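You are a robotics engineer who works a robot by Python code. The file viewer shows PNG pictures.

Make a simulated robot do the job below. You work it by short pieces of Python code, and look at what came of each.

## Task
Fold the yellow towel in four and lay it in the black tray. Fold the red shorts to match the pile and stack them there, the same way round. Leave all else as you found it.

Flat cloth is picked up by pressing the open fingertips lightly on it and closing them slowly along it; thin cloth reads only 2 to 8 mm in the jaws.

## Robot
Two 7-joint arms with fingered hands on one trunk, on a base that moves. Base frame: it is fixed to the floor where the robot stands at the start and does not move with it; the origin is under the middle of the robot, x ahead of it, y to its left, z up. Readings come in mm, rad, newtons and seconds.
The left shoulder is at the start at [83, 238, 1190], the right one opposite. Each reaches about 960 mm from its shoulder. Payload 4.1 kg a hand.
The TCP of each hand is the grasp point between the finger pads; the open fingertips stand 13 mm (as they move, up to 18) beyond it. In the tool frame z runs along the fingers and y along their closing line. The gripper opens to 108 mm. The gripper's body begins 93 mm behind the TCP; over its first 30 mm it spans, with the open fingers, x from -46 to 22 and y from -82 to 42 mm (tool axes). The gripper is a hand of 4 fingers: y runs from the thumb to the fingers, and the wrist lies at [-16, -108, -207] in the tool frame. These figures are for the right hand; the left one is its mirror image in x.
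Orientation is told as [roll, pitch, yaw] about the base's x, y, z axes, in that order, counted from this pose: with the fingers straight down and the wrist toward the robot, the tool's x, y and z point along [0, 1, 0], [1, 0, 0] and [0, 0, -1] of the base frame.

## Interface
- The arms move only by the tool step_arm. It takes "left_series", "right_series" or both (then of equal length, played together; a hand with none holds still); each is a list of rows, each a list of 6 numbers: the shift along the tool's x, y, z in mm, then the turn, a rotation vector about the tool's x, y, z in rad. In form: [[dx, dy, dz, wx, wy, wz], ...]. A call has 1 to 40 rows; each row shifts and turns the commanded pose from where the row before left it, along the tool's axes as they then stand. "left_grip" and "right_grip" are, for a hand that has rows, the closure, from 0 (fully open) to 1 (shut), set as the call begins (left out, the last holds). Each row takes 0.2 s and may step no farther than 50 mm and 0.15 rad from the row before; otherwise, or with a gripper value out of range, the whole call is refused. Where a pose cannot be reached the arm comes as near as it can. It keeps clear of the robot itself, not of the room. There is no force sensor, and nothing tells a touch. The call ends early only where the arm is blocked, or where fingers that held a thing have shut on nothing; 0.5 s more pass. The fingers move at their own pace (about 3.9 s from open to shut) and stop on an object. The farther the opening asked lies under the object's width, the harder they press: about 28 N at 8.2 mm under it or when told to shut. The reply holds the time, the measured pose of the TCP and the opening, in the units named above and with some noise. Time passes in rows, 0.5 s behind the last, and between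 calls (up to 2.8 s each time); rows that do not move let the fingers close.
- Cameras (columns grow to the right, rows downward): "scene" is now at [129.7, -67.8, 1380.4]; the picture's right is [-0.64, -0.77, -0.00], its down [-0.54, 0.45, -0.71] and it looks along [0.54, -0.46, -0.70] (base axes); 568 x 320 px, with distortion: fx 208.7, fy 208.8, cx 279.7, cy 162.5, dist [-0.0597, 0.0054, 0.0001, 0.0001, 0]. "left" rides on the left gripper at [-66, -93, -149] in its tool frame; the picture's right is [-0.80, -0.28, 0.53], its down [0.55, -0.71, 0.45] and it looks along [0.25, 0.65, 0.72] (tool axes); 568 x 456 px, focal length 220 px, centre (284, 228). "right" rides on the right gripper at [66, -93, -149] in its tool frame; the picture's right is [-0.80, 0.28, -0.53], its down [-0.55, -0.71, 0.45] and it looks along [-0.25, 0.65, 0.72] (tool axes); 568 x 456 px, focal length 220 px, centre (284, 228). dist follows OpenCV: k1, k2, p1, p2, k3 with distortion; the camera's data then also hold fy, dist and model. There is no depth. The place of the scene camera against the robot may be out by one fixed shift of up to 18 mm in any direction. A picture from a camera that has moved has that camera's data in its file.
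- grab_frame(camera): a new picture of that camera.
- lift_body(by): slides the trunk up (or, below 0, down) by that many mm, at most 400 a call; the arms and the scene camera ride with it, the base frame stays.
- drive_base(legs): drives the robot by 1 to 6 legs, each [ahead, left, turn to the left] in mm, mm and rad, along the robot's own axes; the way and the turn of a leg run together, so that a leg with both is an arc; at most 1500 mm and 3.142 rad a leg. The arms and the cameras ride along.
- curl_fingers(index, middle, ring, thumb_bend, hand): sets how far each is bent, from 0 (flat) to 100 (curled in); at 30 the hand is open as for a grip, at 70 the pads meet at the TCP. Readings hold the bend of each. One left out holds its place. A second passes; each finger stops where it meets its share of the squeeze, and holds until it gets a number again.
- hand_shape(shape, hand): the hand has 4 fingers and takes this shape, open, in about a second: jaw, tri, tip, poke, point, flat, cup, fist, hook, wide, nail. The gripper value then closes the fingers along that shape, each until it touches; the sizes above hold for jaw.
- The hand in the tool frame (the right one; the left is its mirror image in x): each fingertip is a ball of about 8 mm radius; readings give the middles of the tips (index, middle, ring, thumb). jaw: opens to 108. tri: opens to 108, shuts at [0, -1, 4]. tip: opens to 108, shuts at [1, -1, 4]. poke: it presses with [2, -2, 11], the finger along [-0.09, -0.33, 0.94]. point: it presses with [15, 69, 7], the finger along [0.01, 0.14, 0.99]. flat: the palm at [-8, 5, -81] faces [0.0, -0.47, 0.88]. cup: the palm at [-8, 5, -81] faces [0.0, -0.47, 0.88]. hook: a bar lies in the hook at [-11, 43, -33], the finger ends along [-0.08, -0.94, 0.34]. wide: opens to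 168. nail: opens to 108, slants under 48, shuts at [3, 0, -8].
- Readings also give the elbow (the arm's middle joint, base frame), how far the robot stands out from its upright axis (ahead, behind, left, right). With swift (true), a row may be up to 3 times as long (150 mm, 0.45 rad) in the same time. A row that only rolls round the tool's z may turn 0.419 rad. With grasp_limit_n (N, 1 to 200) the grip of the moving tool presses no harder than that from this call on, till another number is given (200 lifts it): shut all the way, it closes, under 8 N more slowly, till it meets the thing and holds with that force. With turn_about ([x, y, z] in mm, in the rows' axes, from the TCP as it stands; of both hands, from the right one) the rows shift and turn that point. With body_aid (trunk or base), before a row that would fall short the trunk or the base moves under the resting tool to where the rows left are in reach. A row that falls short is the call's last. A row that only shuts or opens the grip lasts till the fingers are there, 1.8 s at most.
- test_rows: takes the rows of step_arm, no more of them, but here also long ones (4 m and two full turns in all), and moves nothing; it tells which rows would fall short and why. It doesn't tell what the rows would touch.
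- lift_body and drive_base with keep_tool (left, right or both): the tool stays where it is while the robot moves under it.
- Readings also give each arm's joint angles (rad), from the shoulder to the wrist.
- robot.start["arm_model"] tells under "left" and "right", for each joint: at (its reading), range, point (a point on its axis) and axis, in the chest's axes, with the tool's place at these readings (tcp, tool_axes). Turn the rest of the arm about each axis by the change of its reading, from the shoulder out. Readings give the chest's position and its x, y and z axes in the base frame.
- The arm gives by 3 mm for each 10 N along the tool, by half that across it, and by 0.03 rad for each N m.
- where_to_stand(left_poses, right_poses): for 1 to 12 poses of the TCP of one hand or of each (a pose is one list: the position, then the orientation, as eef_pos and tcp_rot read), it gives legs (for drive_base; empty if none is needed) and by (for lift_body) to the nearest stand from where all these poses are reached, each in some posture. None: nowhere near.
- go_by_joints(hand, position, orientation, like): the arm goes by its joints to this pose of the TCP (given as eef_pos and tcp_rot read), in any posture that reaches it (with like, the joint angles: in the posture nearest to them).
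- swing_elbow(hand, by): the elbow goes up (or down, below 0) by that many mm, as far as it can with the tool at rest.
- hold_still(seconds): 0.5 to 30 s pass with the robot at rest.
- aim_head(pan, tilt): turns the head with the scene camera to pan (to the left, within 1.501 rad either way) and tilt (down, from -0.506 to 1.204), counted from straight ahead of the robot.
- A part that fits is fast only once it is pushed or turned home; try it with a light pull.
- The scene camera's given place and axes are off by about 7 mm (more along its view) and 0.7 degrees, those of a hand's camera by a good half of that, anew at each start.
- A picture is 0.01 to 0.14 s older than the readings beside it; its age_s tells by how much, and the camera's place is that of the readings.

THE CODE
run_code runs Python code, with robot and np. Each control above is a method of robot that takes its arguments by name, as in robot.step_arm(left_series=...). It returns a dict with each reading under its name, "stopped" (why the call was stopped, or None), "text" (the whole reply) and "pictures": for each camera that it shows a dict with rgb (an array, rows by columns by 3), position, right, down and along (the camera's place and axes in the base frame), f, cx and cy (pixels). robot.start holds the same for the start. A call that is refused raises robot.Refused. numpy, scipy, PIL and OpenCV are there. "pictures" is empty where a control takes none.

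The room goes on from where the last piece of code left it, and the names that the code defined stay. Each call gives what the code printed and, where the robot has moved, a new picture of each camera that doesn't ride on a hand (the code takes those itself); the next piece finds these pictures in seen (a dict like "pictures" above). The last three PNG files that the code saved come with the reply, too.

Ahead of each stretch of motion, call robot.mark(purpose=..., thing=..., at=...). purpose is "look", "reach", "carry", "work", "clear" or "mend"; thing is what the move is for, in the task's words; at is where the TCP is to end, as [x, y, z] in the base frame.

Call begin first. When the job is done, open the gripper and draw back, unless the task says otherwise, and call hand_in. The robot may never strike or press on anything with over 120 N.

Request:
begin()

```text
The code runs in /workdir/runs/start0.
t: 0.0
left_eef_pos: [560.7, -39.8, 926.7]
left_tcp_rot: [0.0, 0.002, 0.0]
left_width: 107.7
left_shape: jaw
left_bend: [30.0, 30.0, 30.0, 30.0]
left_fingertips: [[-8.8, 61.4, 3.9], [10.0, 61.6, 3.8], [28.4, 62.1, 0.0], [6.4, -61.2, 2.3]]
left_joint angles: [0.646, -0.072, -0.695, 1.946, -0.129, -2.011, 0.822]
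left_elbow: [312.0, 165.0, 890.0]
right_eef_pos: [364.2, -553.2, 982.0]
right_tcp_rot: [0.002, 0.002, 0.0]
right_width: 108.0
right_shape: jaw
right_bend: [30.0, 30.0, 30.0, 30.0]
right_fingertips: [[8.3, 61.5, 3.4], [-9.7, 62.8, 4.0], [-28.5, 62.0, -0.2], [-7.2, -61.7, 2.8]]
right_joint angles: [-0.873, 1.26, 0.829, 2.388, 1.251, -1.051, 0.412]
right_elbow: [-87.0, -592.0, 1151.0]
trunk travel left (down, up): [-692.0, 248.0]
robot x, y, heading: [6.8, 2.9, 0.003]
stands out: [640.0, 290.0, 310.0, 660.0]
chest position: [2.5, -2.9, 1185.3]
chest axes: [[1.0, 0.0, -0.0021], [0.0, 1.0, 0.0025], [0.0021, -0.0025, 1.0]]
head pan, tilt: [-0.698, 0.778]
at 0 s; pictures: scene
```

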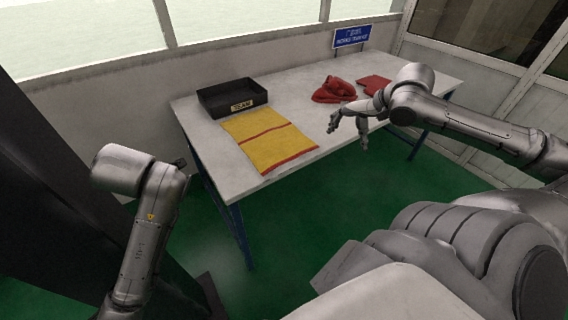

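```python
from PIL import Image
import cv2, json
print(robot.start.keys())
print({k:v for k,v in robot.start['pictures']['scene'].items() if k!='rgb'})
print(robot.start['arm_model'])
def save(p,name,s=2,crop=None):
    im=Image.fromarray(p['rgb'])
    if crop: im=im.crop(crop)
    im=im.resize((int(im.width*s),int(im.height*s)),Image.LANCZOS); im.save(name)
r=robot.grab_frame(camera='scene'); print(r.keys())
p0=r['pictures']['scene']
save(p0,'s.png',4,(150,20,480,220))
for c in ['left','right']:
    r=robot.grab_frame(camera=c); save(r['pictures'][c],c+'.png',1.5)
    print({k:v for k,v in r['pictures'][c].items() if k!='rgb'})
```

```text
dict_keys(['stopped', 'text', 't', 'left_eef_pos', 'left_tcp_rot', 'left_width', 'left_shape', 'left_bend', 'left_fingertips', 'left_joint angles', 'left_elbow', 'right_eef_pos', 'right_tcp_rot', 'right_width', 'right_shape', 'right_bend', 'right_fingertips', 'right_joint angles', 'right_elbow', 'trunk travel left (down, up)', 'robot x, y, heading', 'stands out', 'chest position', 'chest axes', 'head pan, tilt', 'pictures', 'arm_model'])
{'position': array([ 129.7,  -67.8, 1380.4]), 'right': array([-6.425e-01, -7.663e-01, -5.000e-04]), 'down': array([-0.5399,  0.4532, -0.7093]), 'along': array([ 0.5438, -0.4555, -0.7049]), 'f': 208.7, 'cx': 279.7, 'cy': 162.5, 'fy': 208.8, 'dist': array([-0.0597,  0.0054,  0.0001,  0.0001,  0.    ]), 'model': 'radial', 'age_s': 0.09}
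{'left': {'at': [0.6449, -0.07208, -0.69412, 1.94604, -0.12898, -2.01044, 0.82135], 'range': [[-1.15192, 2.96706], [-0.40143, 2.56563], [-2.56563, 2.56563], [0.03491, 2.51327], [-2.86234, 2.86234], [-2.00713, 2.00713], [-3.00197, 3.00197]], 'point': [[67.5, 168.6, 0.0], [80.6, 240.9, 4.1], [145.1, 226.0, -89.8], [310.6, 167.4, -294.8], [357.3, 85.2, -238.1], [448.0, -18.3, -49.2], [481.2, -18.5, -93.0]], 'axis': [[0.0006, -0.9561, -0.2932], [0.7979, -0.1762, 0.5764], [-0.5618, 0.1292, 0.8171], [-0.6784, -0.6373, -0.3655], [-0.2347, 0.6594, -0.7142], [-0.5832, -0.6833, -0.4393], [-0.6038, 0.0029, 0.7971]], 'slides': [False, False, False, False, False, False, False], 'tcp': [556.8, -35.3, -255.8], 'tool_axes': [[-0.0006, 1.0, -0.0041], [1.0, 0.0006, 0.0025], [0.0025, -0.0041, -1.0]]}, 'right': {'at': [-0.87266, 1.25995, 0.82938, 2.38796, 1.25053, -1.05034, 0.41225], 'range': [[-1.15192, 2.96706], [-0.40143, 2.56563], [-2.56563, 2.56563], [0.03491, 2.51327], [-2.86234, 2.86234], [-2.00713, 2.00713], [-3.00197, 3.00197]], 'point': [[67.5, -162.7, 0.8], [50.8, -234.0, 8.4], [0.4, -336.5, -4.1], [-89.0, -589.4, -33.1], [20.8, -582.1, -26.6], [251.3, -563.7, 7.9], [284.5, -563.9, -35.9]], 'axis': [[-0.0006, -0.9546, 0.2979], [-0.6443, 0.2282, 0.7299], [-0.4391, -0.8918, -0.1088], [-0.0524, -0.0955, 0.994], [0.934, 0.3477, 0.0826], [0.3191, -0.9154, 0.2456], [0.6041, -0.0032, -0.7969]], 'slides': [False, False, False, False, False, False, False], 'tcp': [360.1, -548.3, -198.8], 'tool_axes': [[0.0002, 1.0, -0.0039], [1.0, -0.0002, 0.0029], [0.0029, -0.0039, -1.0]]}}
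dict_keys(['stopped', 'text', 'taken', 'pictures'])
{'position': array([ 466.9, -105.4, 1075.3]), 'right': array([-0.2834, -0.7988, -0.5306]), 'down': array([-0.7067,  0.548 , -0.4475]), 'along': array([ 0.6482,  0.2481, -0.7198]), 'f': 219.7, 'cx': 284.0, 'cy': 228.0, 'age_s': 0.113}
{'position': array([ 270.5, -488.9, 1130.5]), 'right': array([ 0.2837, -0.7971,  0.533 ]), 'down': array([-0.7063, -0.5497, -0.4461]), 'along': array([ 0.6485, -0.2499, -0.719 ]), 'f': 219.7, 'cx': 284.0, 'cy': 228.0, 'age_s': 0.092}
at 0 s; pictures: s.png, left.png, right.png
```

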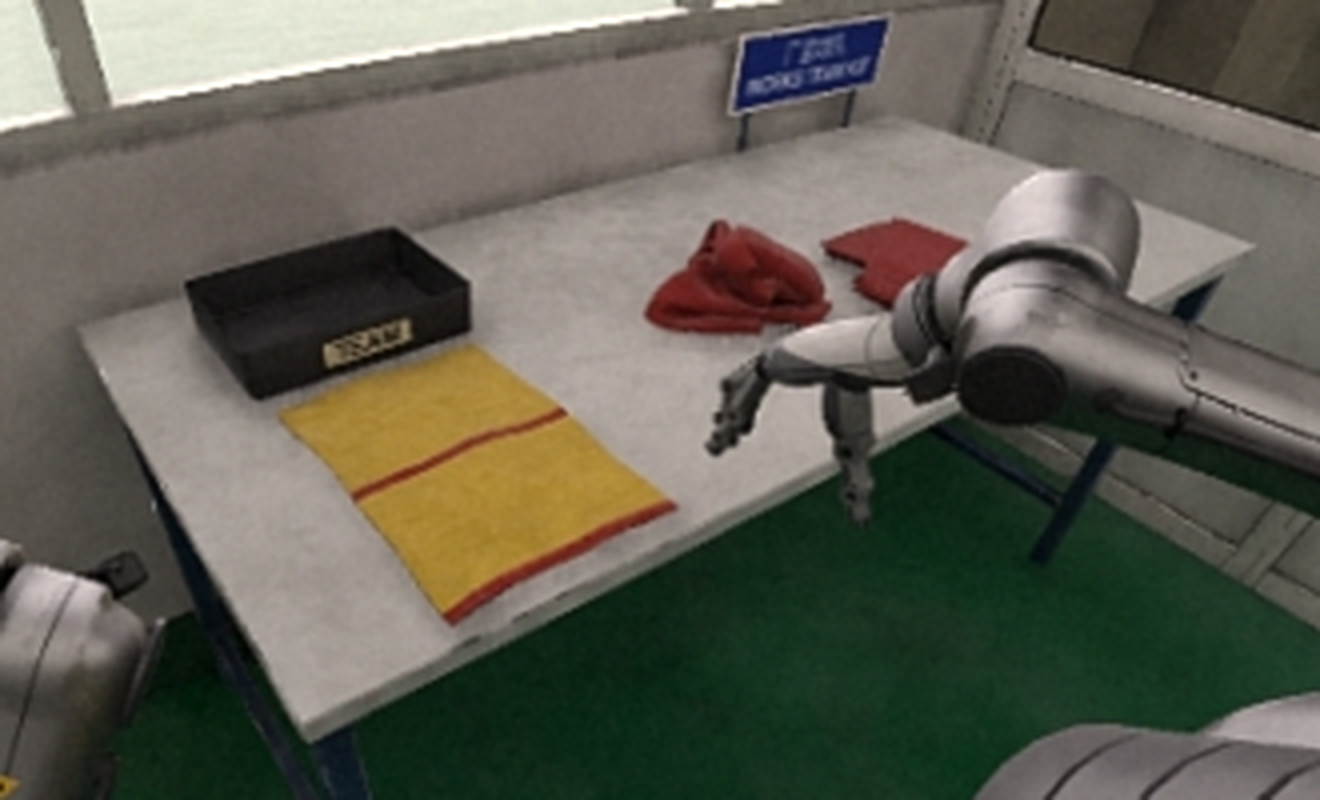

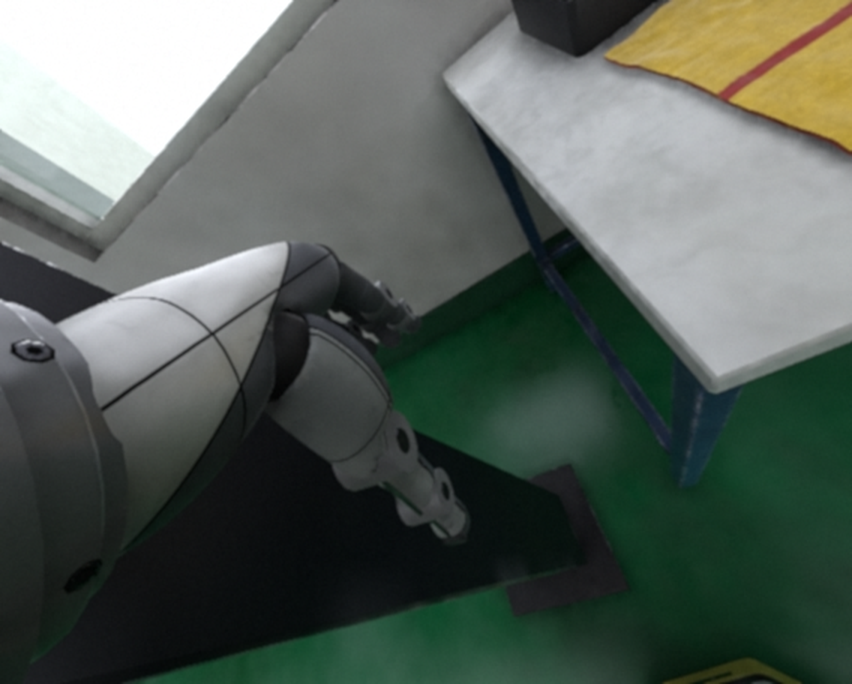

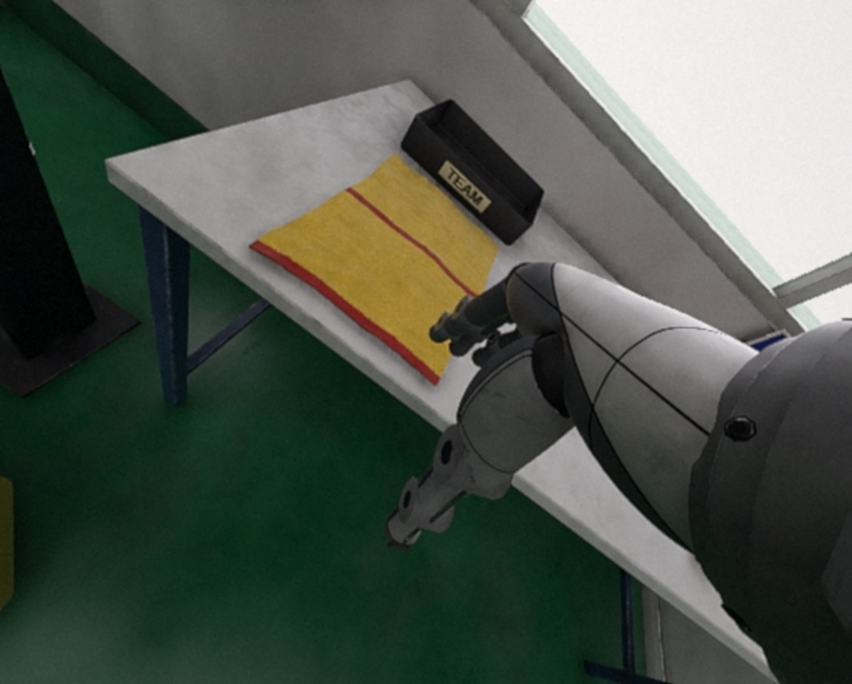

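```python
def ray(p,uv):
    u,v=uv
    if 'dist' in p and p['dist'] is not None:
        K=np.array([[p['f'],0,p['cx']],[0,p.get('fy',p['f']),p['cy']],[0,0,1.]])
        x,y=cv2.undistortPointsIter(np.array([[[u,v]]],float),K,np.array(p['dist'],float),None,None,(3,100,1e-9))[0,0]
    else: x,y=(u-p['cx'])/p['f'],(v-p['cy'])/p['f']
    d=x*np.array(p['right'])+y*np.array(p['down'])+np.array(p['along'])
    return np.array(p['position'],float),d/np.linalg.norm(d)
def tri(*obs):
    A=np.zeros((3,3));b=np.zeros(3);R=[]
    for p,uv in obs:
        o,d=ray(p,uv);M=np.eye(3)-np.outer(d,d);A+=M;b+=M@o;R.append((M,o))
    X=np.linalg.solve(A,b)
    return X.round(1),[round(float(np.linalg.norm(M@(X-o))),1) for M,o in R]
def onz(p,uv,z):
    o,d=ray(p,uv);return (o+d*(z-o[2])/d[2]).round(1)
def proj(p,X):
    X=np.asarray(X,float);D=X-np.array(p['position'])
    z=D@np.array(p['along']);x=D@np.array(p['right'])/z;y=D@np.array(p['down'])/z
    if 'dist' in p:
        k1,k2,p1,p2,k3=p['dist'];r2=x*x+y*y;g=1+k1*r2+k2*r2**2+k3*r2**3
        x,y=x*g+2*p1*x*y+p2*(r2+2*x*x),y*g+p1*(r2+2*y*y)+2*p2*x*y
    u=x*p['f']+p['cx'];v=y*p.get('fy',p['f'])+p['cy']
    u=np.where(z>1,u,-1e4)
    return np.stack([u,v],-1)
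def grab(c): return robot.grab_frame(camera=c)['pictures'][c]
pl=grab('left');pr=grab('right')
S=lambda x,y:(x/4+150,y/4+20); H=lambda x,y:(x/1.5,y/1.5)
print('near-left corner',tri((p0,S(303,728)),(pl,H(716,378)),(pr,H(106,160))))
print('far-left corner',tri((p0,S(78,326)),(pl,H(444,74)),(pr,H(409,80))))
print('towel far-left',tri((p0,S(279,413)),(pl,H(604,56)),(pr,H(396,154))))
print('towel stripe-left',tri((p0,S(354,497)),(pl,H(722,97)),(pr,H(348,189))))
print('towel near-left',tri((p0,S(449,625)),(pr,H(250,247))))
print('towel near-right',tri((p0,S(677,507)),(pr,H(437,385))))
print('tray bottom near-left',tri((p0,S(257,400)),(pl,H(577,56)),(pr,H(401,147))))
```

```text
near-left corner (array([ 546.4, -193.5,  785.7]), [13.1, 6.1, 8.5])
far-left corner (array([1379.8, -281.6,  781.8]), [12.2, 6.6, 14.6])
towel far-left (array([ 968.8, -397.4,  793.5]), [10.7, 6.3, 11.0])
towel stripe-left (array([ 767. , -383.2,  794.9]), [13.2, 6.4, 10.5])
towel near-left (array([ 565.2, -352.9,  779.8]), [10.9, 10.9])
towel near-right (array([ 552.1, -658. ,  768.8]), [9.7, 9.7])
tray bottom near-left (array([1024. , -392.7,  787.4]), [9.4, 7.0, 12.9])
at 0 s; pictures: none, as the robot has not moved
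```

```python
from PIL import ImageDraw
def ortho(p,z,x0,x1,y0,y1,s=1.0,name=None,grid=100,T=None):
    # up = +x, left = +y
    W=int((y1-y0)*s);Hh=int((x1-x0)*s)
    yy,xx=np.meshgrid(y1-(np.arange(W)+.5)/s,x1-(np.arange(Hh)+.5)/s)
    P=np.stack([xx,yy,np.full_like(xx,z)],-1)
    if T is not None: P=T(P)
    uv=(proj(p,P)-0.5).astype(np.float32)
    im=Image.fromarray(cv2.remap(p['rgb'],uv[...,0],uv[...,1],cv2.INTER_CUBIC))
    d=ImageDraw.Draw(im,'RGBA')
    if grid:
        for x in range(int(np.ceil(x0/grid)*grid),int(x1),grid):
            d.line([(0,(x1-x)*s),(W,(x1-x)*s)],fill=(0,255,255,70));d.text((2,(x1-x)*s),str(x),fill=(0,255,255,255))
        for y in range(int(np.ceil(y0/grid)*grid),int(y1),grid):
            d.line([((y1-y)*s,0),((y1-y)*s,Hh)],fill=(0,255,255,70));d.text(((y1-y)*s+2,2),str(y),fill=(0,255,255,255))
    if name: im.save(name)
    return im
ortho(p0,785,100,1500,-2300,100,0.6,'o.png')
ortho(pl,0,0,1800,-800,1200,0.4,'o2.png',200)
ortho(pr,0,-400,1800,-1800,800,0.4,'o3.png',200)
for n,q in dict(nl=(303,728),fl=(78,326),fr=(895,117),nr=(1256,245)).items(): print(n,onz(p0,S(*q),785))
```

```text
nl [ 560.9 -188.3  785. ]
fl [1401.1 -281.8  785. ]
fr [ 1186.1 -2123.4   785. ]
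nr [  368.1 -2028.8   785. ]
at 0 s; pictures: o.png, o2.png, o3.png
```

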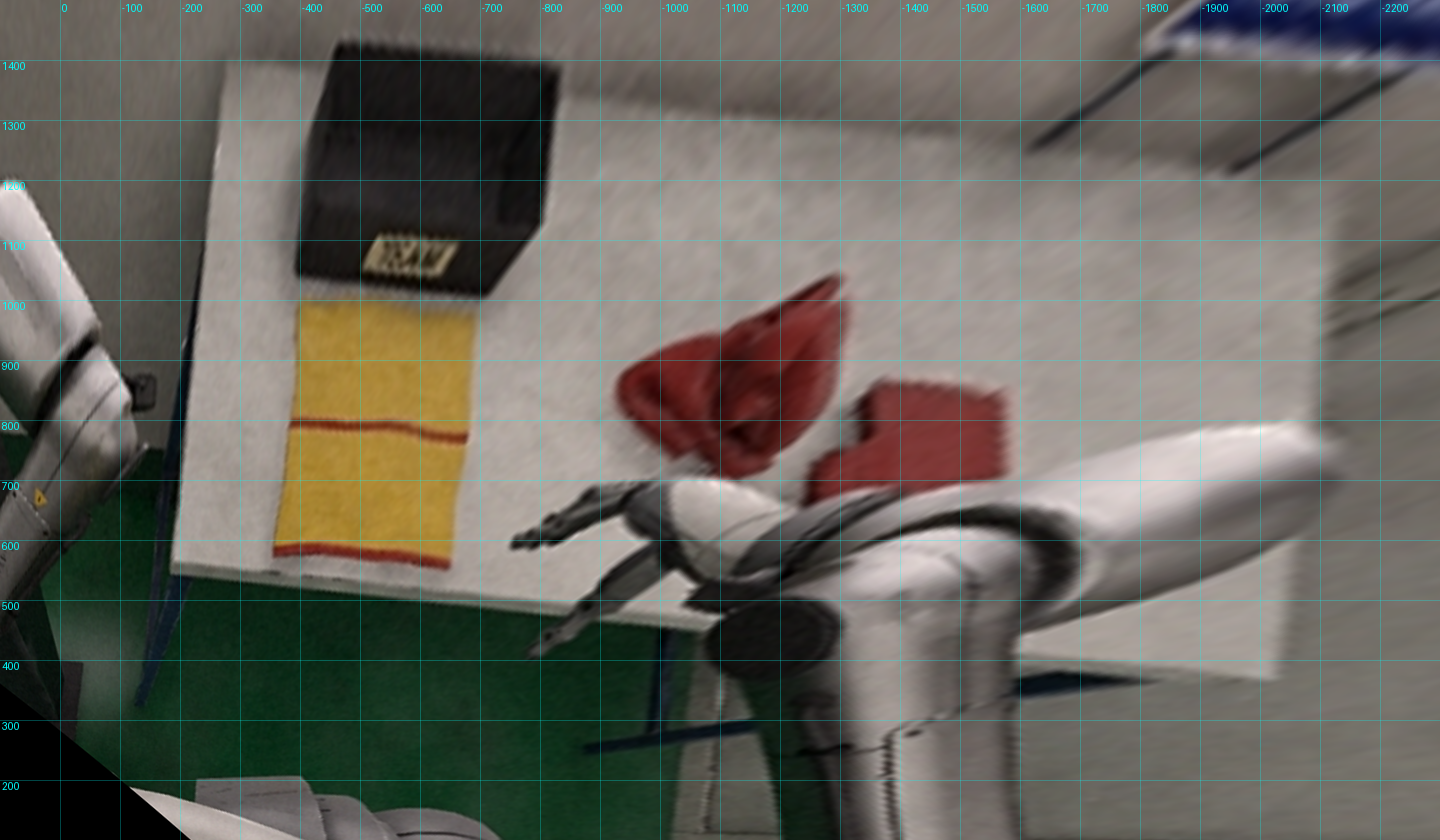

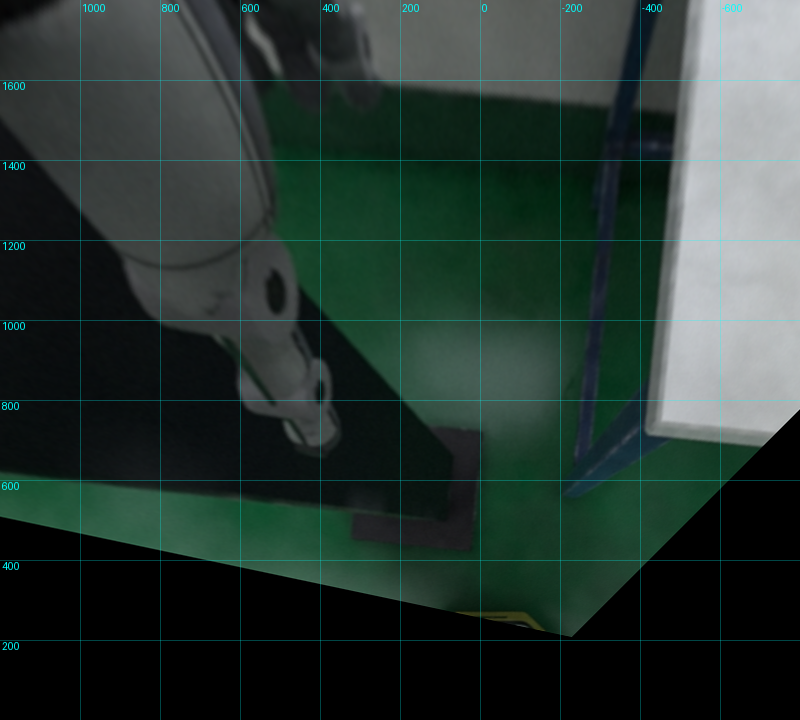

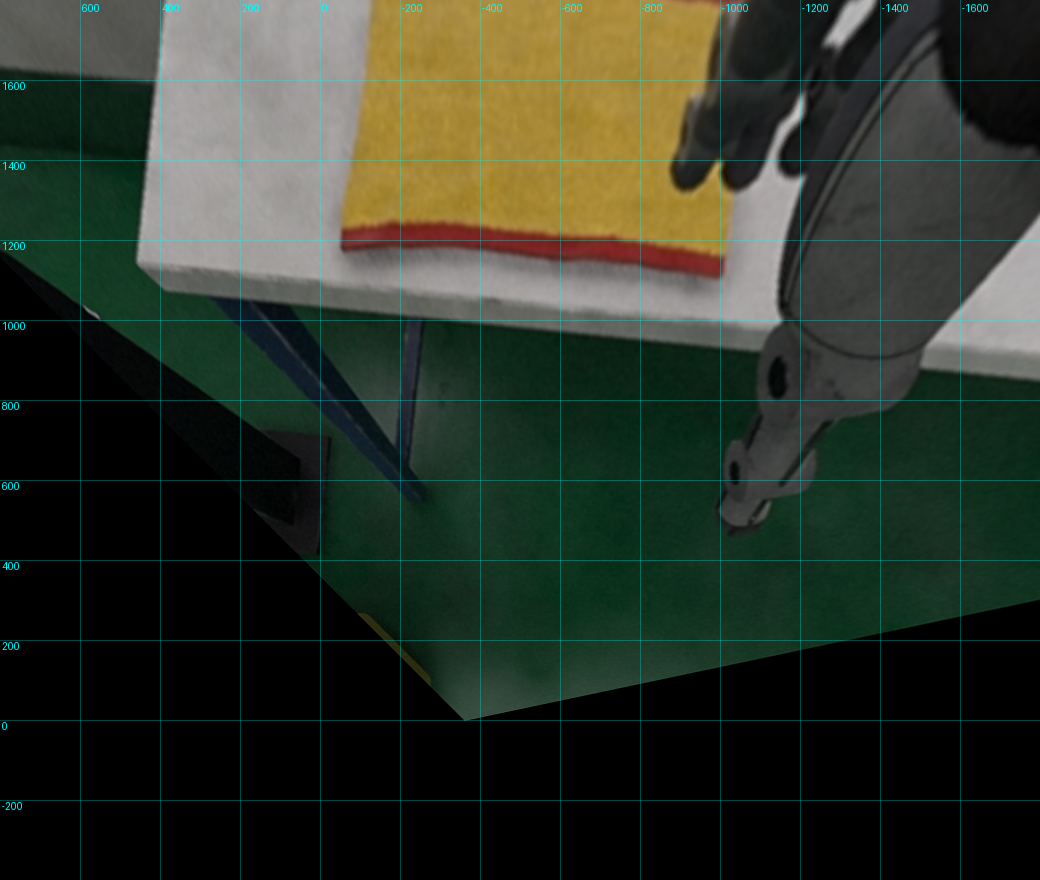

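```python
def avg(c,n=4):
    ps=[grab(c) for _ in range(n)]
    p=dict(ps[-1]);p['rgb']=np.mean([q['rgb'].astype(float) for q in ps],0).round().astype(np.uint8)
    for k in ['position','right','down','along']: p[k]=np.mean([q[k] for q in ps],0)
    return p
pl=avg('left');pr=avg('right');p0=avg('scene')
save(pl,'left.png',6,(370,0,568,130)); save(pr,'right.png',5,(150,60,380,270)); save(p0,'s.png',8,(300,60,410,120))
```

```text
at 0 s; pictures: left.png, right.png, s.png
```

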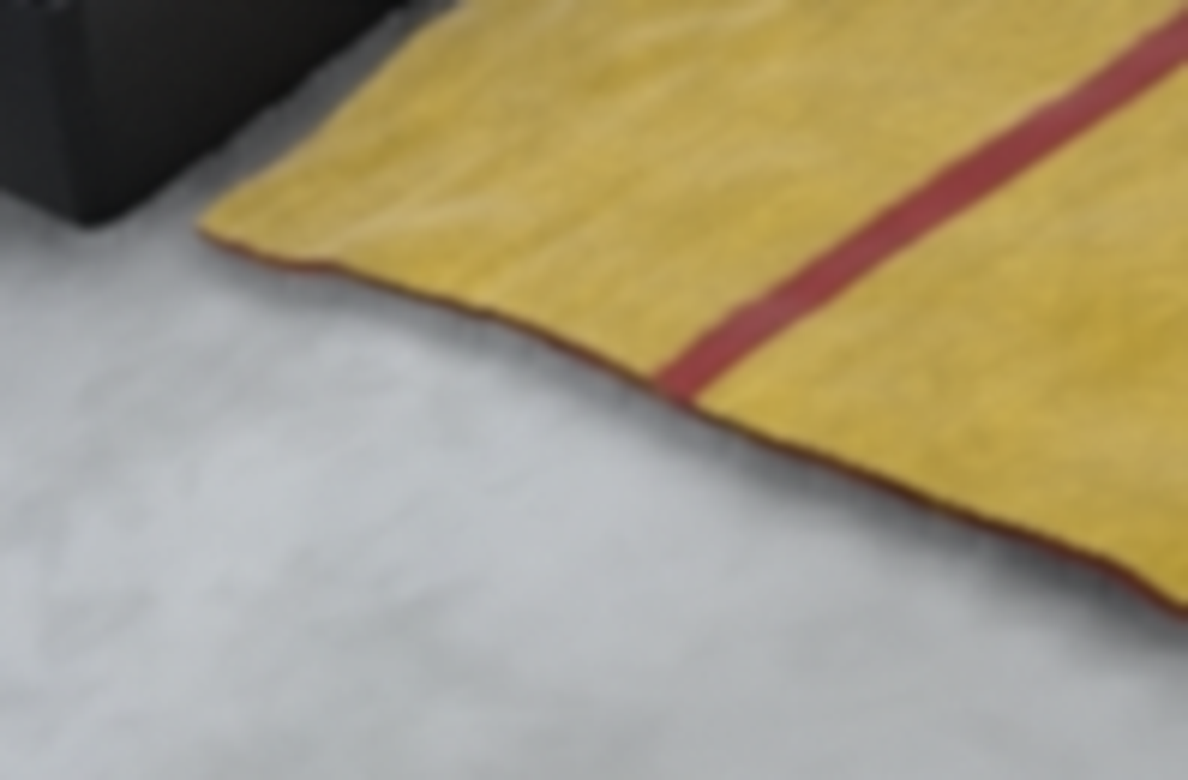

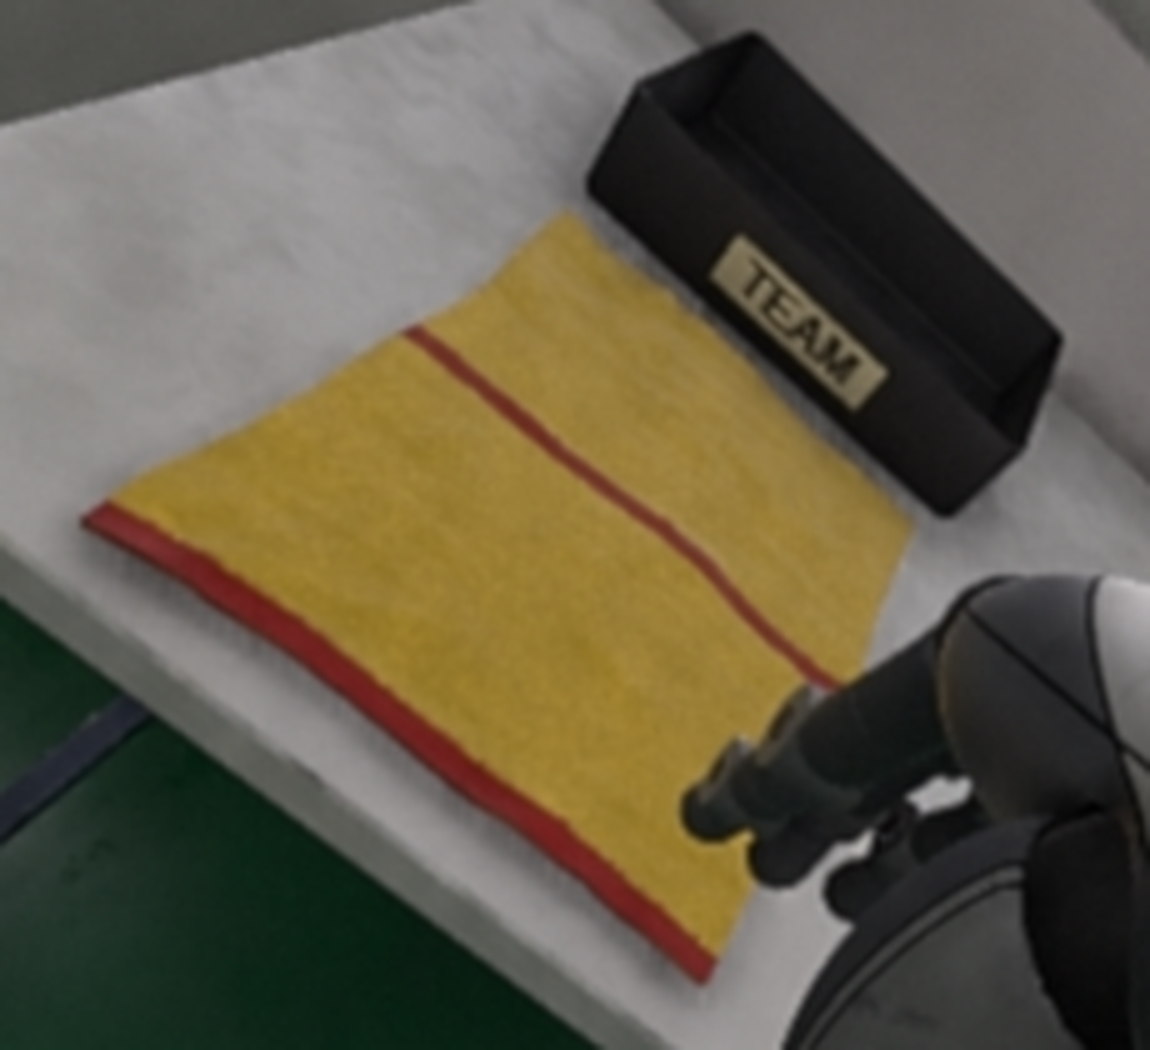

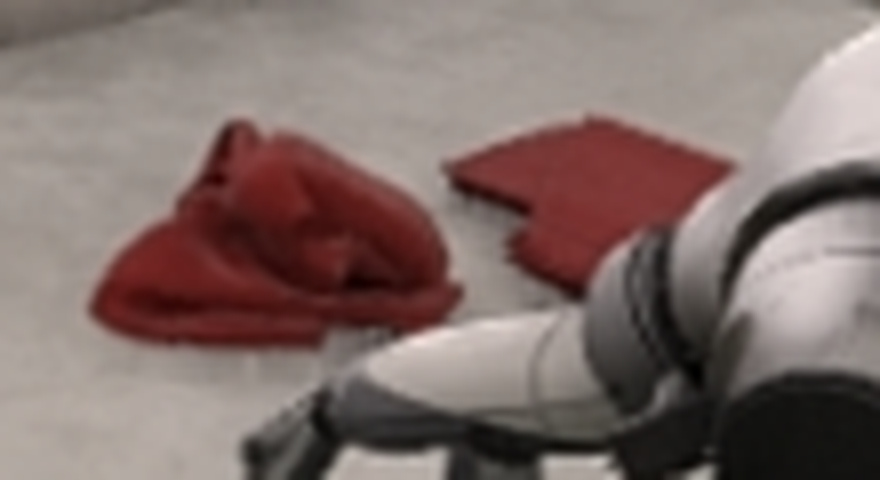

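```python
from scipy.spatial.transform import Rotation as Rot, Slerp
from scipy.optimize import least_squares
AM=robot.start['arm_model']
R0=np.array([[0,1,0],[1,0,0],[0,0,-1.]]).T
def rpy2R(r): return Rot.from_euler('xyz',r).as_matrix()@R0
def R2rpy(R): return Rot.from_matrix(R@R0.T).as_euler('xyz')
def rod(a,t):
    K=np.array([[0,-a[2],a[1]],[a[2],0,-a[0]],[-a[1],a[0],0]]);return np.eye(3)+np.sin(t)*K+(1-np.cos(t))*K@K
def fk(h,q,pts=False):
    m=AM[h];R=np.eye(3);t=np.zeros(3);P=[]
    for i in range(7):
        a=np.array(m['axis'][i]);a/=np.linalg.norm(a);p=np.array(m['point'][i])
        P.append(R@p+t)
        Ri=rod(a,q[i]-m['at'][i]);t=R@(p-Ri@p)+t;R=R@Ri
    X=R@np.array(m['tcp'])+t;RR=R@np.array(m['tool_axes']).T
    return (X,RR,np.array(P)) if pts else (X,RR)
def ik(h,X,R,q0=None,n=6):
    rg=np.array(AM[h]['range']);best=None;rs=np.random.RandomState(0)
    mid=rg.mean(1);half=(rg[:,1]-rg[:,0])/2
    def f(q):
        x,r=fk(h,q);return np.r_[(x-X),300*Rot.from_matrix(r@R.T).as_rotvec(),1.0*((q-mid)/half)**3]
    for k in range(n):
        s=np.clip(q0,rg[:,0]+1e-3,rg[:,1]-1e-3) if (k==0 and q0 is not None) else mid+half*rs.uniform(-.6,.6,7)
        o=least_squares(f,s,bounds=(rg[:,0],rg[:,1]),max_nfev=60)
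        if best is None or o.cost<best.cost: best=o
    return best.x,np.linalg.norm(best.fun[:6])
# mirror check
print(fk('left',AM['right']['at'])[0],fk('right',AM['left']['at'])[0])
for dz in [0,100,200]:
  for x,pit in [(380,0),(380,-.6),(700,.5),(780,0),(780,.4),(900,0),(950,-.4),(1000,-.6)]:
    q,e=ik('right',np.array([x,-120,810-1185-dz]),rpy2R([0,pit,0]),n=3)
    print(dz,x,pit,round(e,1),q.round(2),(fk('right',q,True)[2][3]+[0,0,1185+dz]).round())
print(robot.where_to_stand(left_poses=[[600,-380,800,0,0,-.1],[980,-420,800,0,0,-.1]],right_poses=[[570,-620,800,0,0,-.1],[950,-660,800,0,0,-.1]])['text'])
print(robot.where_to_stand(left_poses=[[1140,-470,810,0,0,-.1]],right_poses=[[1120,-660,810,0,0,-.1]])['text'])
```

```text
[ 360.08877079  553.06967765 -201.51550565] [ 556.80328256   39.85763758 -256.05359697]
0 380 0 0.0 [-0.16  0.04 -0.71  2.44 -0.44 -1.73  0.44] [  31. -230.  804.]
0 380 -0.6 0.0 [-0.31  0.47 -0.97  2.27 -1.08 -1.05  1.19] [ -37. -383.  846.]
0 700 0.5 0.0 [ 1.28  0.62 -1.44  1.34  1.33 -1.21  1.02] [ 447. -348. 1129.]
0 780 0 0.0 [ 1.04  0.58 -1.2   1.37  0.6  -1.08  1.17] [ 416. -361. 1047.]
0 780 0.4 0.0 [ 1.27  0.43 -1.31  0.94  1.25 -1.18  0.79] [ 457. -284. 1107.]
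0 900 0 4.5 [ 1.38  0.18 -1.8   0.37  1.56 -0.62  0.68] [ 457. -182. 1105.]
0 950 -0.4 3.6 [ 1.29  0.14 -2.57  0.26  1.03 -0.15  1.85] [ 442. -194. 1055.]
0 1000 -0.6 46.0 [ 1.26  0.18 -2.55  0.19  0.13 -0.21  2.71] [ 440. -214. 1047.]
100 380 0 0.0 [-0.21  0.26 -0.79  2.23 -0.39 -1.42  0.74] [   7. -315.  915.]
100 380 -0.6 0.0 [-0.34  0.47 -0.92  1.96 -1.28 -0.87  1.54] [ -47. -382.  949.]
100 700 0.5 0.0 [ 1.1   0.47 -1.35  1.12  1.17 -1.16  0.92] [ 431. -316. 1149.]
100 780 0 0.0 [ 0.88  0.41 -1.1   1.12  0.44 -0.94  1.07] [ 390. -318. 1077.]
100 780 0.4 0.0 [ 1.21  0.19 -1.39  0.47  1.34 -0.98  0.57] [ 444. -202. 1158.]
100 900 0 32.7 [ 1.26  0.14 -2.06  0.37  1.56 -0.42  0.89] [ 440. -184. 1154.]
100 950 -0.4 46.5 [ 1.16  0.14 -2.56  0.21  0.47 -0.16  2.38] [ 422. -209. 1111.]
100 1000 -0.6 89.0 [ 1.15  0.16 -2.57  0.17 -0.02 -0.28  2.86] [ 421. -217. 1109.]
200 380 0 0.0 [-0.13  0.43 -0.95  1.95 -0.42 -1.18  1.09] [  35. -373. 1029.]
200 380 -0.6 0.0 [-0.1   0.55 -1.18  1.63 -1.33 -1.06  1.96] [  38. -412. 1046.]
200 700 0.5 0.0 [ 1.    0.23 -1.29  0.66  1.13 -1.    0.69] [ 411. -237. 1192.]
200 780 0 0.0 [ 0.87  0.24 -1.23  0.7   0.43 -0.64  1.1 ] [ 383. -255. 1153.]
200 780 0.4 33.3 [ 1.14  0.12 -1.71  0.37  1.57 -0.74  0.59] [ 422. -184. 1217.]
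200 900 0 73.1 [ 1.16  0.09 -2.48  0.36  1.53 -0.21  1.3 ] [ 418. -188. 1208.]
200 950 -0.4 98.0 [ 1.07  0.13 -2.56  0.19  0.17 -0.22  2.67] [ 402. -215. 1179.]
200 1000 -0.6 130.2 [ 0.98 -0.02  0.68  0.34  1.56 -0.01 -2.01] [ 406. -192. 1187.]
legs: [[300.0, -525.0, 0.0]]
by: 100.0
legs: [[450.0, -600.0, 0.0], [0.0, 0.0, 0.262]]
by: -100.0
at 0 s; pictures: scene
```

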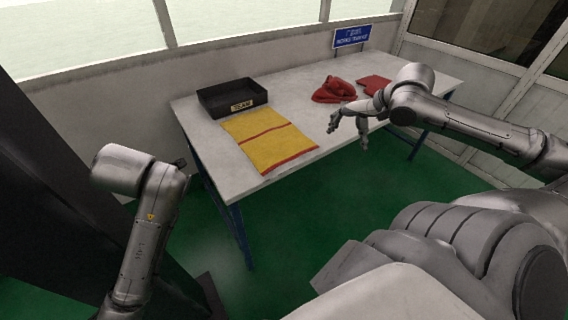

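```python
TH=-0.1045
RT=Rot.from_euler('z',TH).as_matrix()
W=lambda P:np.asarray(P,float)@RT.T   # table->base
U=lambda P:(np.asarray(P,float)@RT).round(1)     # base->table
def show(r):
    global last; last=r
    print('stopped',r['stopped'],'t',r['t'],'base',U([*r['robot x, y, heading'][:2],0])[:2],round(r['robot x, y, heading'][2]-TH,3),'chest',U(r['chest position']))
    for h in ['left','right']:
        print(h,U(r[h+'_eef_pos']),R2rpy(RT.T@rpy2R(r[h+'_tcp_rot'])).round(3),'w',r[h+'_width'],'bend',r[h+'_bend'],'q',np.round(r[h+'_joint angles'],2),'elb',U(r[h+'_elbow']))
last=robot.start
def drive_to(u,v,th=0,**k):
    x,y,hd=last['robot x, y, heading'];T=W([u,v,0])[:2]-[x,y];dth=TH+th-hd
    a=hd+dth/2;c,s=np.cos(a),np.sin(a);g=1/np.sinc(dth/2/np.pi)
    r=robot.drive_base(legs=[[float(g*(c*T[0]+s*T[1])),float(g*(-s*T[0]+c*T[1])),float(dth)]],**k);show(r);return r
def mark(p,t,at): robot.mark(purpose=p,thing=t,at=[float(a) for a in W(at)])
mark('reach','yellow towel',[620,-320,900])
show(robot.lift_body(by=100))
drive_to(255,-437)
r=robot.aim_head(pan=0,tilt=0.85);show(r);print(r['stands out'])
```

```text
stopped None t 1.8 base [6.5 3.6] 0.107 chest [   3.1   -3.  1285. ]
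left [ 561.9   19.1 1025.9] [0.002 0.003 0.106] w 107.7 bend [30.0, 30.0, 30.0, 30.0] q [ 0.64 -0.07 -0.7   1.95 -0.13 -2.01  0.82] elb [293.  197.6 990. ]
right [ 420.  -512.2 1081.3] [0.002 0.002 0.105] w 108.0 bend [30.0, 30.0, 30.0, 30.0] q [-0.87  1.26  0.83  2.39  1.25 -1.05  0.41] elb [ -24.8 -597.8 1250. ]
stopped None t 4.9 base [ 245.5 -446. ] -0.006 chest [ 245.5 -446.  1285. ]
left [ 803.  -484.5 1027.1] [-0.     0.002 -0.004] w 107.7 bend [30.0, 30.0, 30.0, 30.0] q [ 0.64 -0.07 -0.69  1.95 -0.13 -2.01  0.82] elb [ 557.2 -279.4  990. ]
right [ 604.3 -997.3 1083.4] [-0.     0.002 -0.005] w 108.0 bend [30.0, 30.0, 30.0, 30.0] q [-0.87  1.26  0.83  2.39  1.25 -1.05  0.41] elb [  154.  -1036.6  1251. ]
stopped None t 6.4 base [ 245.5 -446. ] -0.006 chest [ 246.4 -447.5 1285. ]
left [ 804.1 -486.6 1026.5] [ 0.002  0.003 -0.004] w 107.7 bend [30.0, 30.0, 30.0, 30.0] q [ 0.65 -0.07 -0.7   1.95 -0.13 -2.01  0.82] elb [ 557.3 -280.4  990. ]
right [ 605.5 -999.3 1082. ] [ 0.002  0.002 -0.006] w 108.0 bend [30.0, 30.0, 30.0, 30.0] q [-0.87  1.26  0.83  2.39  1.25 -1.05  0.41] elb [  155.  -1036.5  1251. ]
[640.0, 290.0, 310.0, 660.0]
at 6 s; pictures: scene
```

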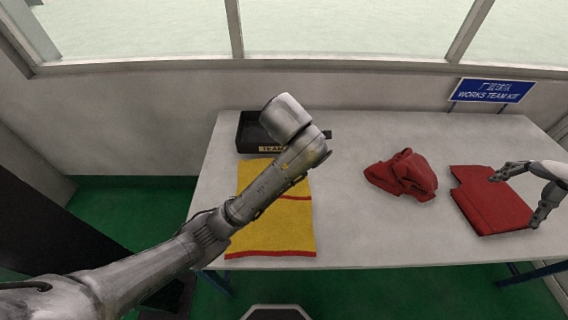

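```python
def toT(p):
    q=dict(p)
    for k in ['position','right','down','along']: q[k]=np.asarray(p[k],float)@RT
    return q
def cap(c,n=4): return toT(avg(c,n))
s0,l0,r0=toT(p0),toT(pl),toT(pr)
s1,l1,r1=cap('scene'),cap('left'),cap('right')
save(s1,'s.png',4,(180,90,568,290));save(l1,'left.png',2);save(r1,'right.png',2)
print(s1['position'])
```

```text
[ 392.35691763 -448.8216786  1473.4       ]
at 6 s; pictures: s.png, left.png, right.png
```

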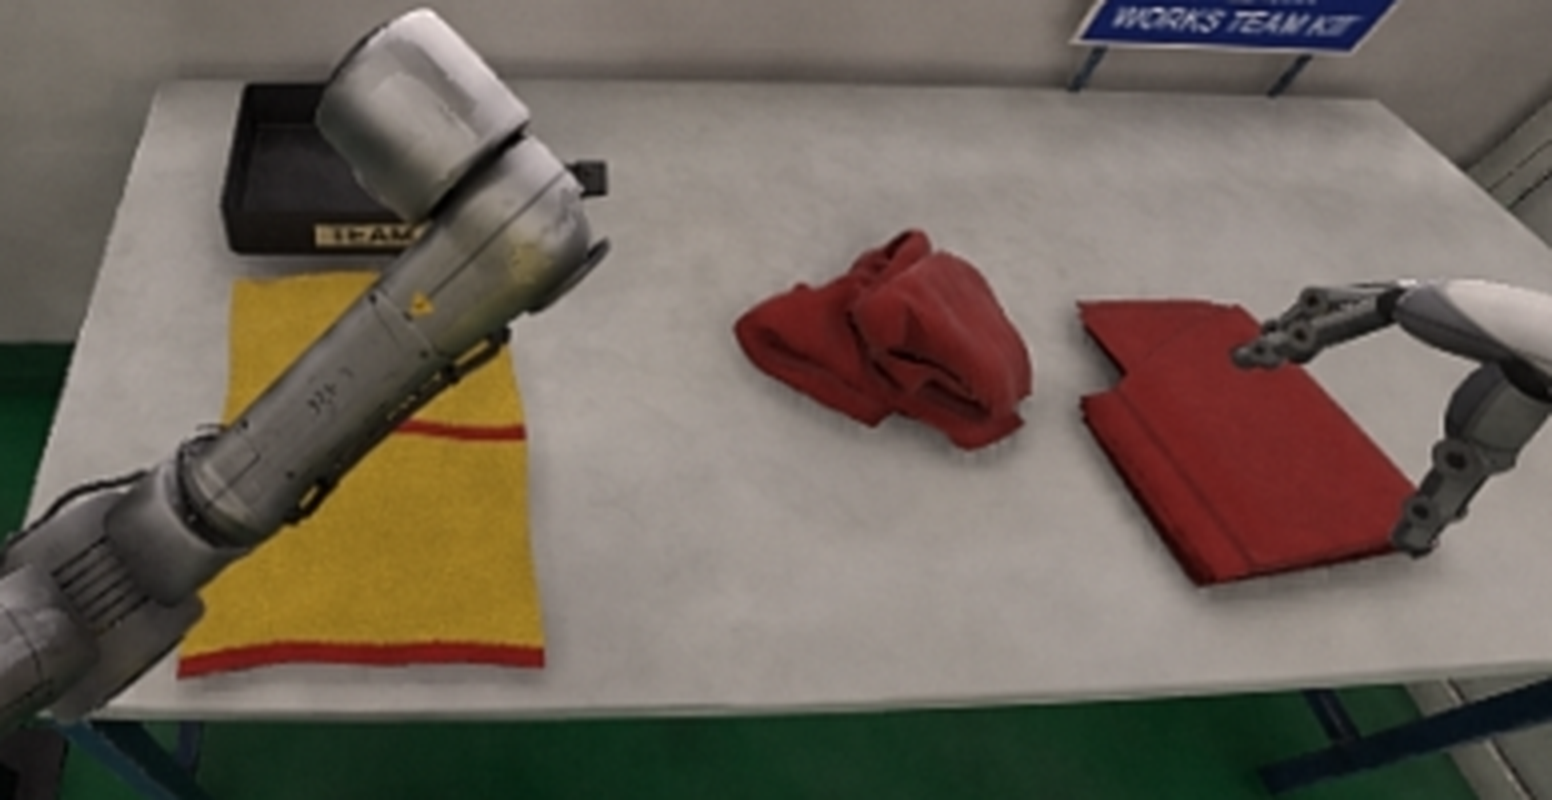

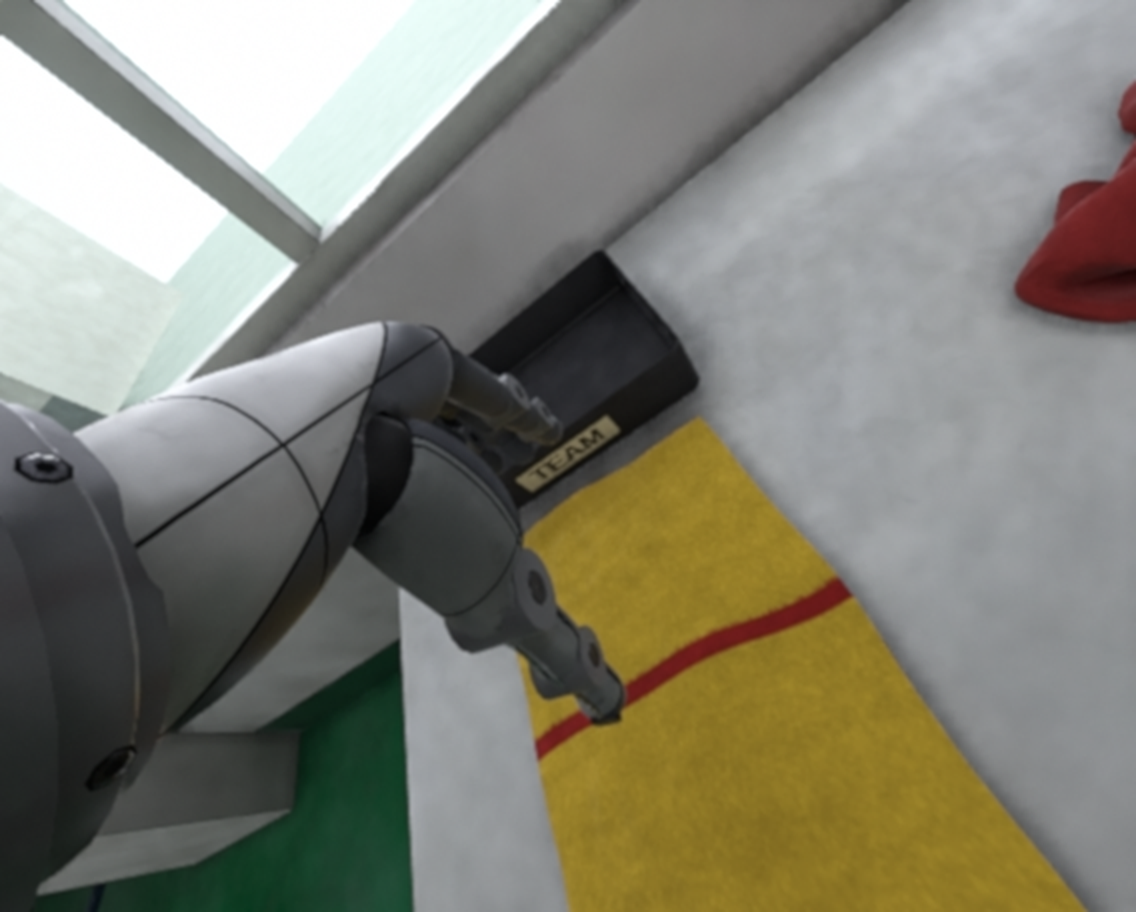

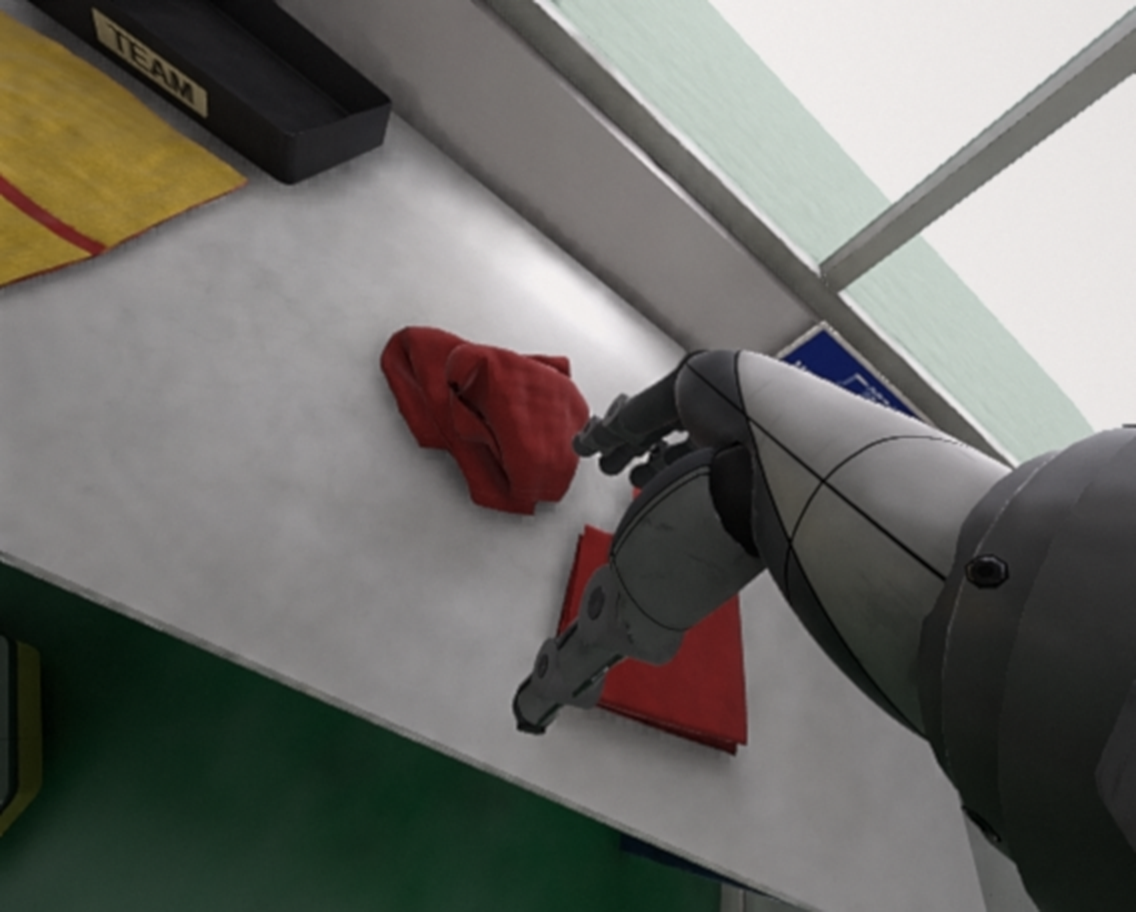

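```python
S1=lambda x,y:(x/4+180,y/4+90); H2=lambda x,y:(x/2,y/2)
L0=lambda x,y:(x/6+370,y/6); R0c=lambda x,y:(x/5+150,y/5+60)
OBS={
'tabNL':[('s',s0,S(303,728)),('l',l0,H(716,378)),('r',r0,H(106,160))],
'tabFL':[('s',s0,S(78,326)),('l',l0,H(444,74)),('r',r0,H(409,80)),('s',s1,S1(160,82))],
'tabFR':[('s',s0,S(895,117)),('s',s1,S1(1377,100))],
'twFL':[('s',s0,S(279,413)),('l',l0,L0(196,224)),('r',r0,R0c(568,207)),('s',s1,S1(233,281))],
'twFR':[('s',s0,S(474,343)),('r',r0,R0c(916,520)),('l',l1,H2(700,416)),('r',r1,H2(247,180))],
'twSL':[('s',s0,S(354,495)),('l',l0,L0(673,392)),('r',r0,R0c(410,330)),('l',l1,H2(537,750))],
'twSR':[('s',s0,S(565,411)),('l',l1,H2(845,586)),('r',r1,H2(101,250)),('s',s1,S1(526,433))],
'twNL':[('s',s0,S(449,625)),('r',r0,R0c(80,520)),('s',s1,S1(177,678))],
'twNR':[('s',s0,S(677,507)),('r',r0,R0c(706,986)),('s',s1,S1(545,667))],
'trayBNL':[('s',s0,S(257,400)),('l',l0,L0(92,229)),('r',r0,R0c(586,188)),('s',s1,S1(230,253))],
'trayBNR':[('s',s0,S(472,328)),('r',r0,R0c(946,519)),('l',l1,H2(699,384)),('r',r1,H2(290,184))],
'trayTFR':[('s',s0,S(393,226)),('r',r0,R0c(1064,338)),('l',l1,H2(602,250)),('r',r1,H2(391,100))],
'trayTFL':[('s',s0,S(184,281)),('r',r0,R0c(755,30)),('s',s1,S1(246,84))],
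'trayTNR':[('s',s0,S(470,283)),('r',r0,R0c(1027,447)),('l',l1,H2(681,346)),('r',r1,H2(294,134))],
'labTR':[('r',r0,R0c(889,372)),('l',l1,H2(610,416)),('r',r1,H2(206,91))],
'labBL':[('r',r0,R0c(710,275)),('l',l1,H2(531,494)),('r',r1,H2(99,40)),('s',s1,S1(317,245))],
'pileWf':[('s',s1,S1(1082,398)),('r',r1,H2(587,526))],
'heapc':[('s',s1,S1(874,427)),('r',r1,H2(421,447)),('s',s0,S(759,333))],
}
def corr(p,c):
    B=np.array([p['right'],p['down'],p['along']]).T
    B2=B@Rot.from_rotvec(c[3:6]).as_matrix();q=dict(p)
    q['position']=p['position']+B@c[:3];q['right'],q['down'],q['along']=B2.T
    return q
def bundle(OBS,FIX=[]):
    names=list(OBS);X0=np.array([tri(*[(p,uv) for _,p,uv in OBS[n]])[0] for n in names])
    def f(x):
        C={k:x[6*i:6*i+6] for i,k in enumerate('slr')};X=x[18:].reshape(-1,3);res=[]
        for n,P in zip(names,X):
            for k,p,uv in OBS[n]: res+=list((proj(corr(p,C[k]),P)-uv)/0.6)
        for k,p,uv,P in FIX: res+=list((proj(corr(p,C[k]),P)-uv)/1.5)
        res+=list(C['s']/[8,8,10,.012,.012,.012])+list(C['l']/[3,3,4,.007,.007,.007])+list(C['r']/[3,3,4,.007,.007,.007])
        return np.array(res)
    o=least_squares(f,np.r_[np.zeros(18),X0.ravel()],x_scale='jac',loss='soft_l1')
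    cov=np.linalg.inv(o.jac.T@o.jac);sd=np.sqrt(np.diag(cov))
    C={k:o.x[6*i:6*i+6] for i,k in enumerate('slr')}
    print('rms',np.sqrt(np.mean(o.fun**2)))
    for k in C: print(k,C[k].round(4))
    for i,n in enumerate(names): print(n,o.x[18+3*i:21+3*i].round(1),sd[18+3*i:21+3*i].round(1))
    return C
np.set_printoptions(suppress=True,linewidth=160)
CC=bundle(OBS)
ortho(corr(s1,CC['s']),785,500,1450,-1700,-100,0.9,'o.png');
```

```text
rms 0.6263125732791168
s [11.193   1.9408 -0.7132 -0.0084  0.0049 -0.0015]
l [1.1168 0.3366 2.024  0.003  0.002  0.0046]
r [-0.6808 -2.9647 -2.7874  0.0095 -0.0034  0.0083]
tabNL [ 556.5 -137.1  794.3] [2.2 2.3 3.4]
tabFL [1348.3 -141.7  799.4] [6.5 3.2 5.7]
tabFR [ 1364.7 -1971.8   778.7] [35.4 56.3 24.5]
twFL [ 976.6 -290.5  807.8] [3.1 2.7 4. ]
twFR [ 984.3 -572.1  805.5] [2.9 2.6 3.9]
twSL [ 786.8 -299.8  803.4] [2.4 2.5 3.3]
twSR [ 791.8 -581.5  803.1] [2.3 2.3 3.6]
twNL [ 578.1 -292.9  799.1] [2.4 2.4 4.2]
twNR [ 584.3 -577.2  800.3] [3.3 3.  5.2]
trayBNL [1026.8 -281.2  801.6] [4.4 2.9 4.5]
trayBNR [1026.9 -592.7  799.9] [3.6 2.7 4.1]
trayTFR [1236.9 -594.8  869.6] [4.4 2.9 4.5]
trayTFL [1246.7 -280.7  867.2] [7.2 3.1 5.6]
trayTNR [1023.3 -595.3  868.4] [3.6 2.7 3.9]
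labTR [1015.3 -499.9  849.9] [3.3 2.8 4. ]
labBL [1019.1 -375.   816.2] [3.3 3.  4.2]
pileWf [  815.5 -1132.4   813. ] [7.  5.4 9.5]
heapc [ 793.3 -914.6  802.7] [3.8 2.5 5.3]
at 6 s; pictures: o.png
```

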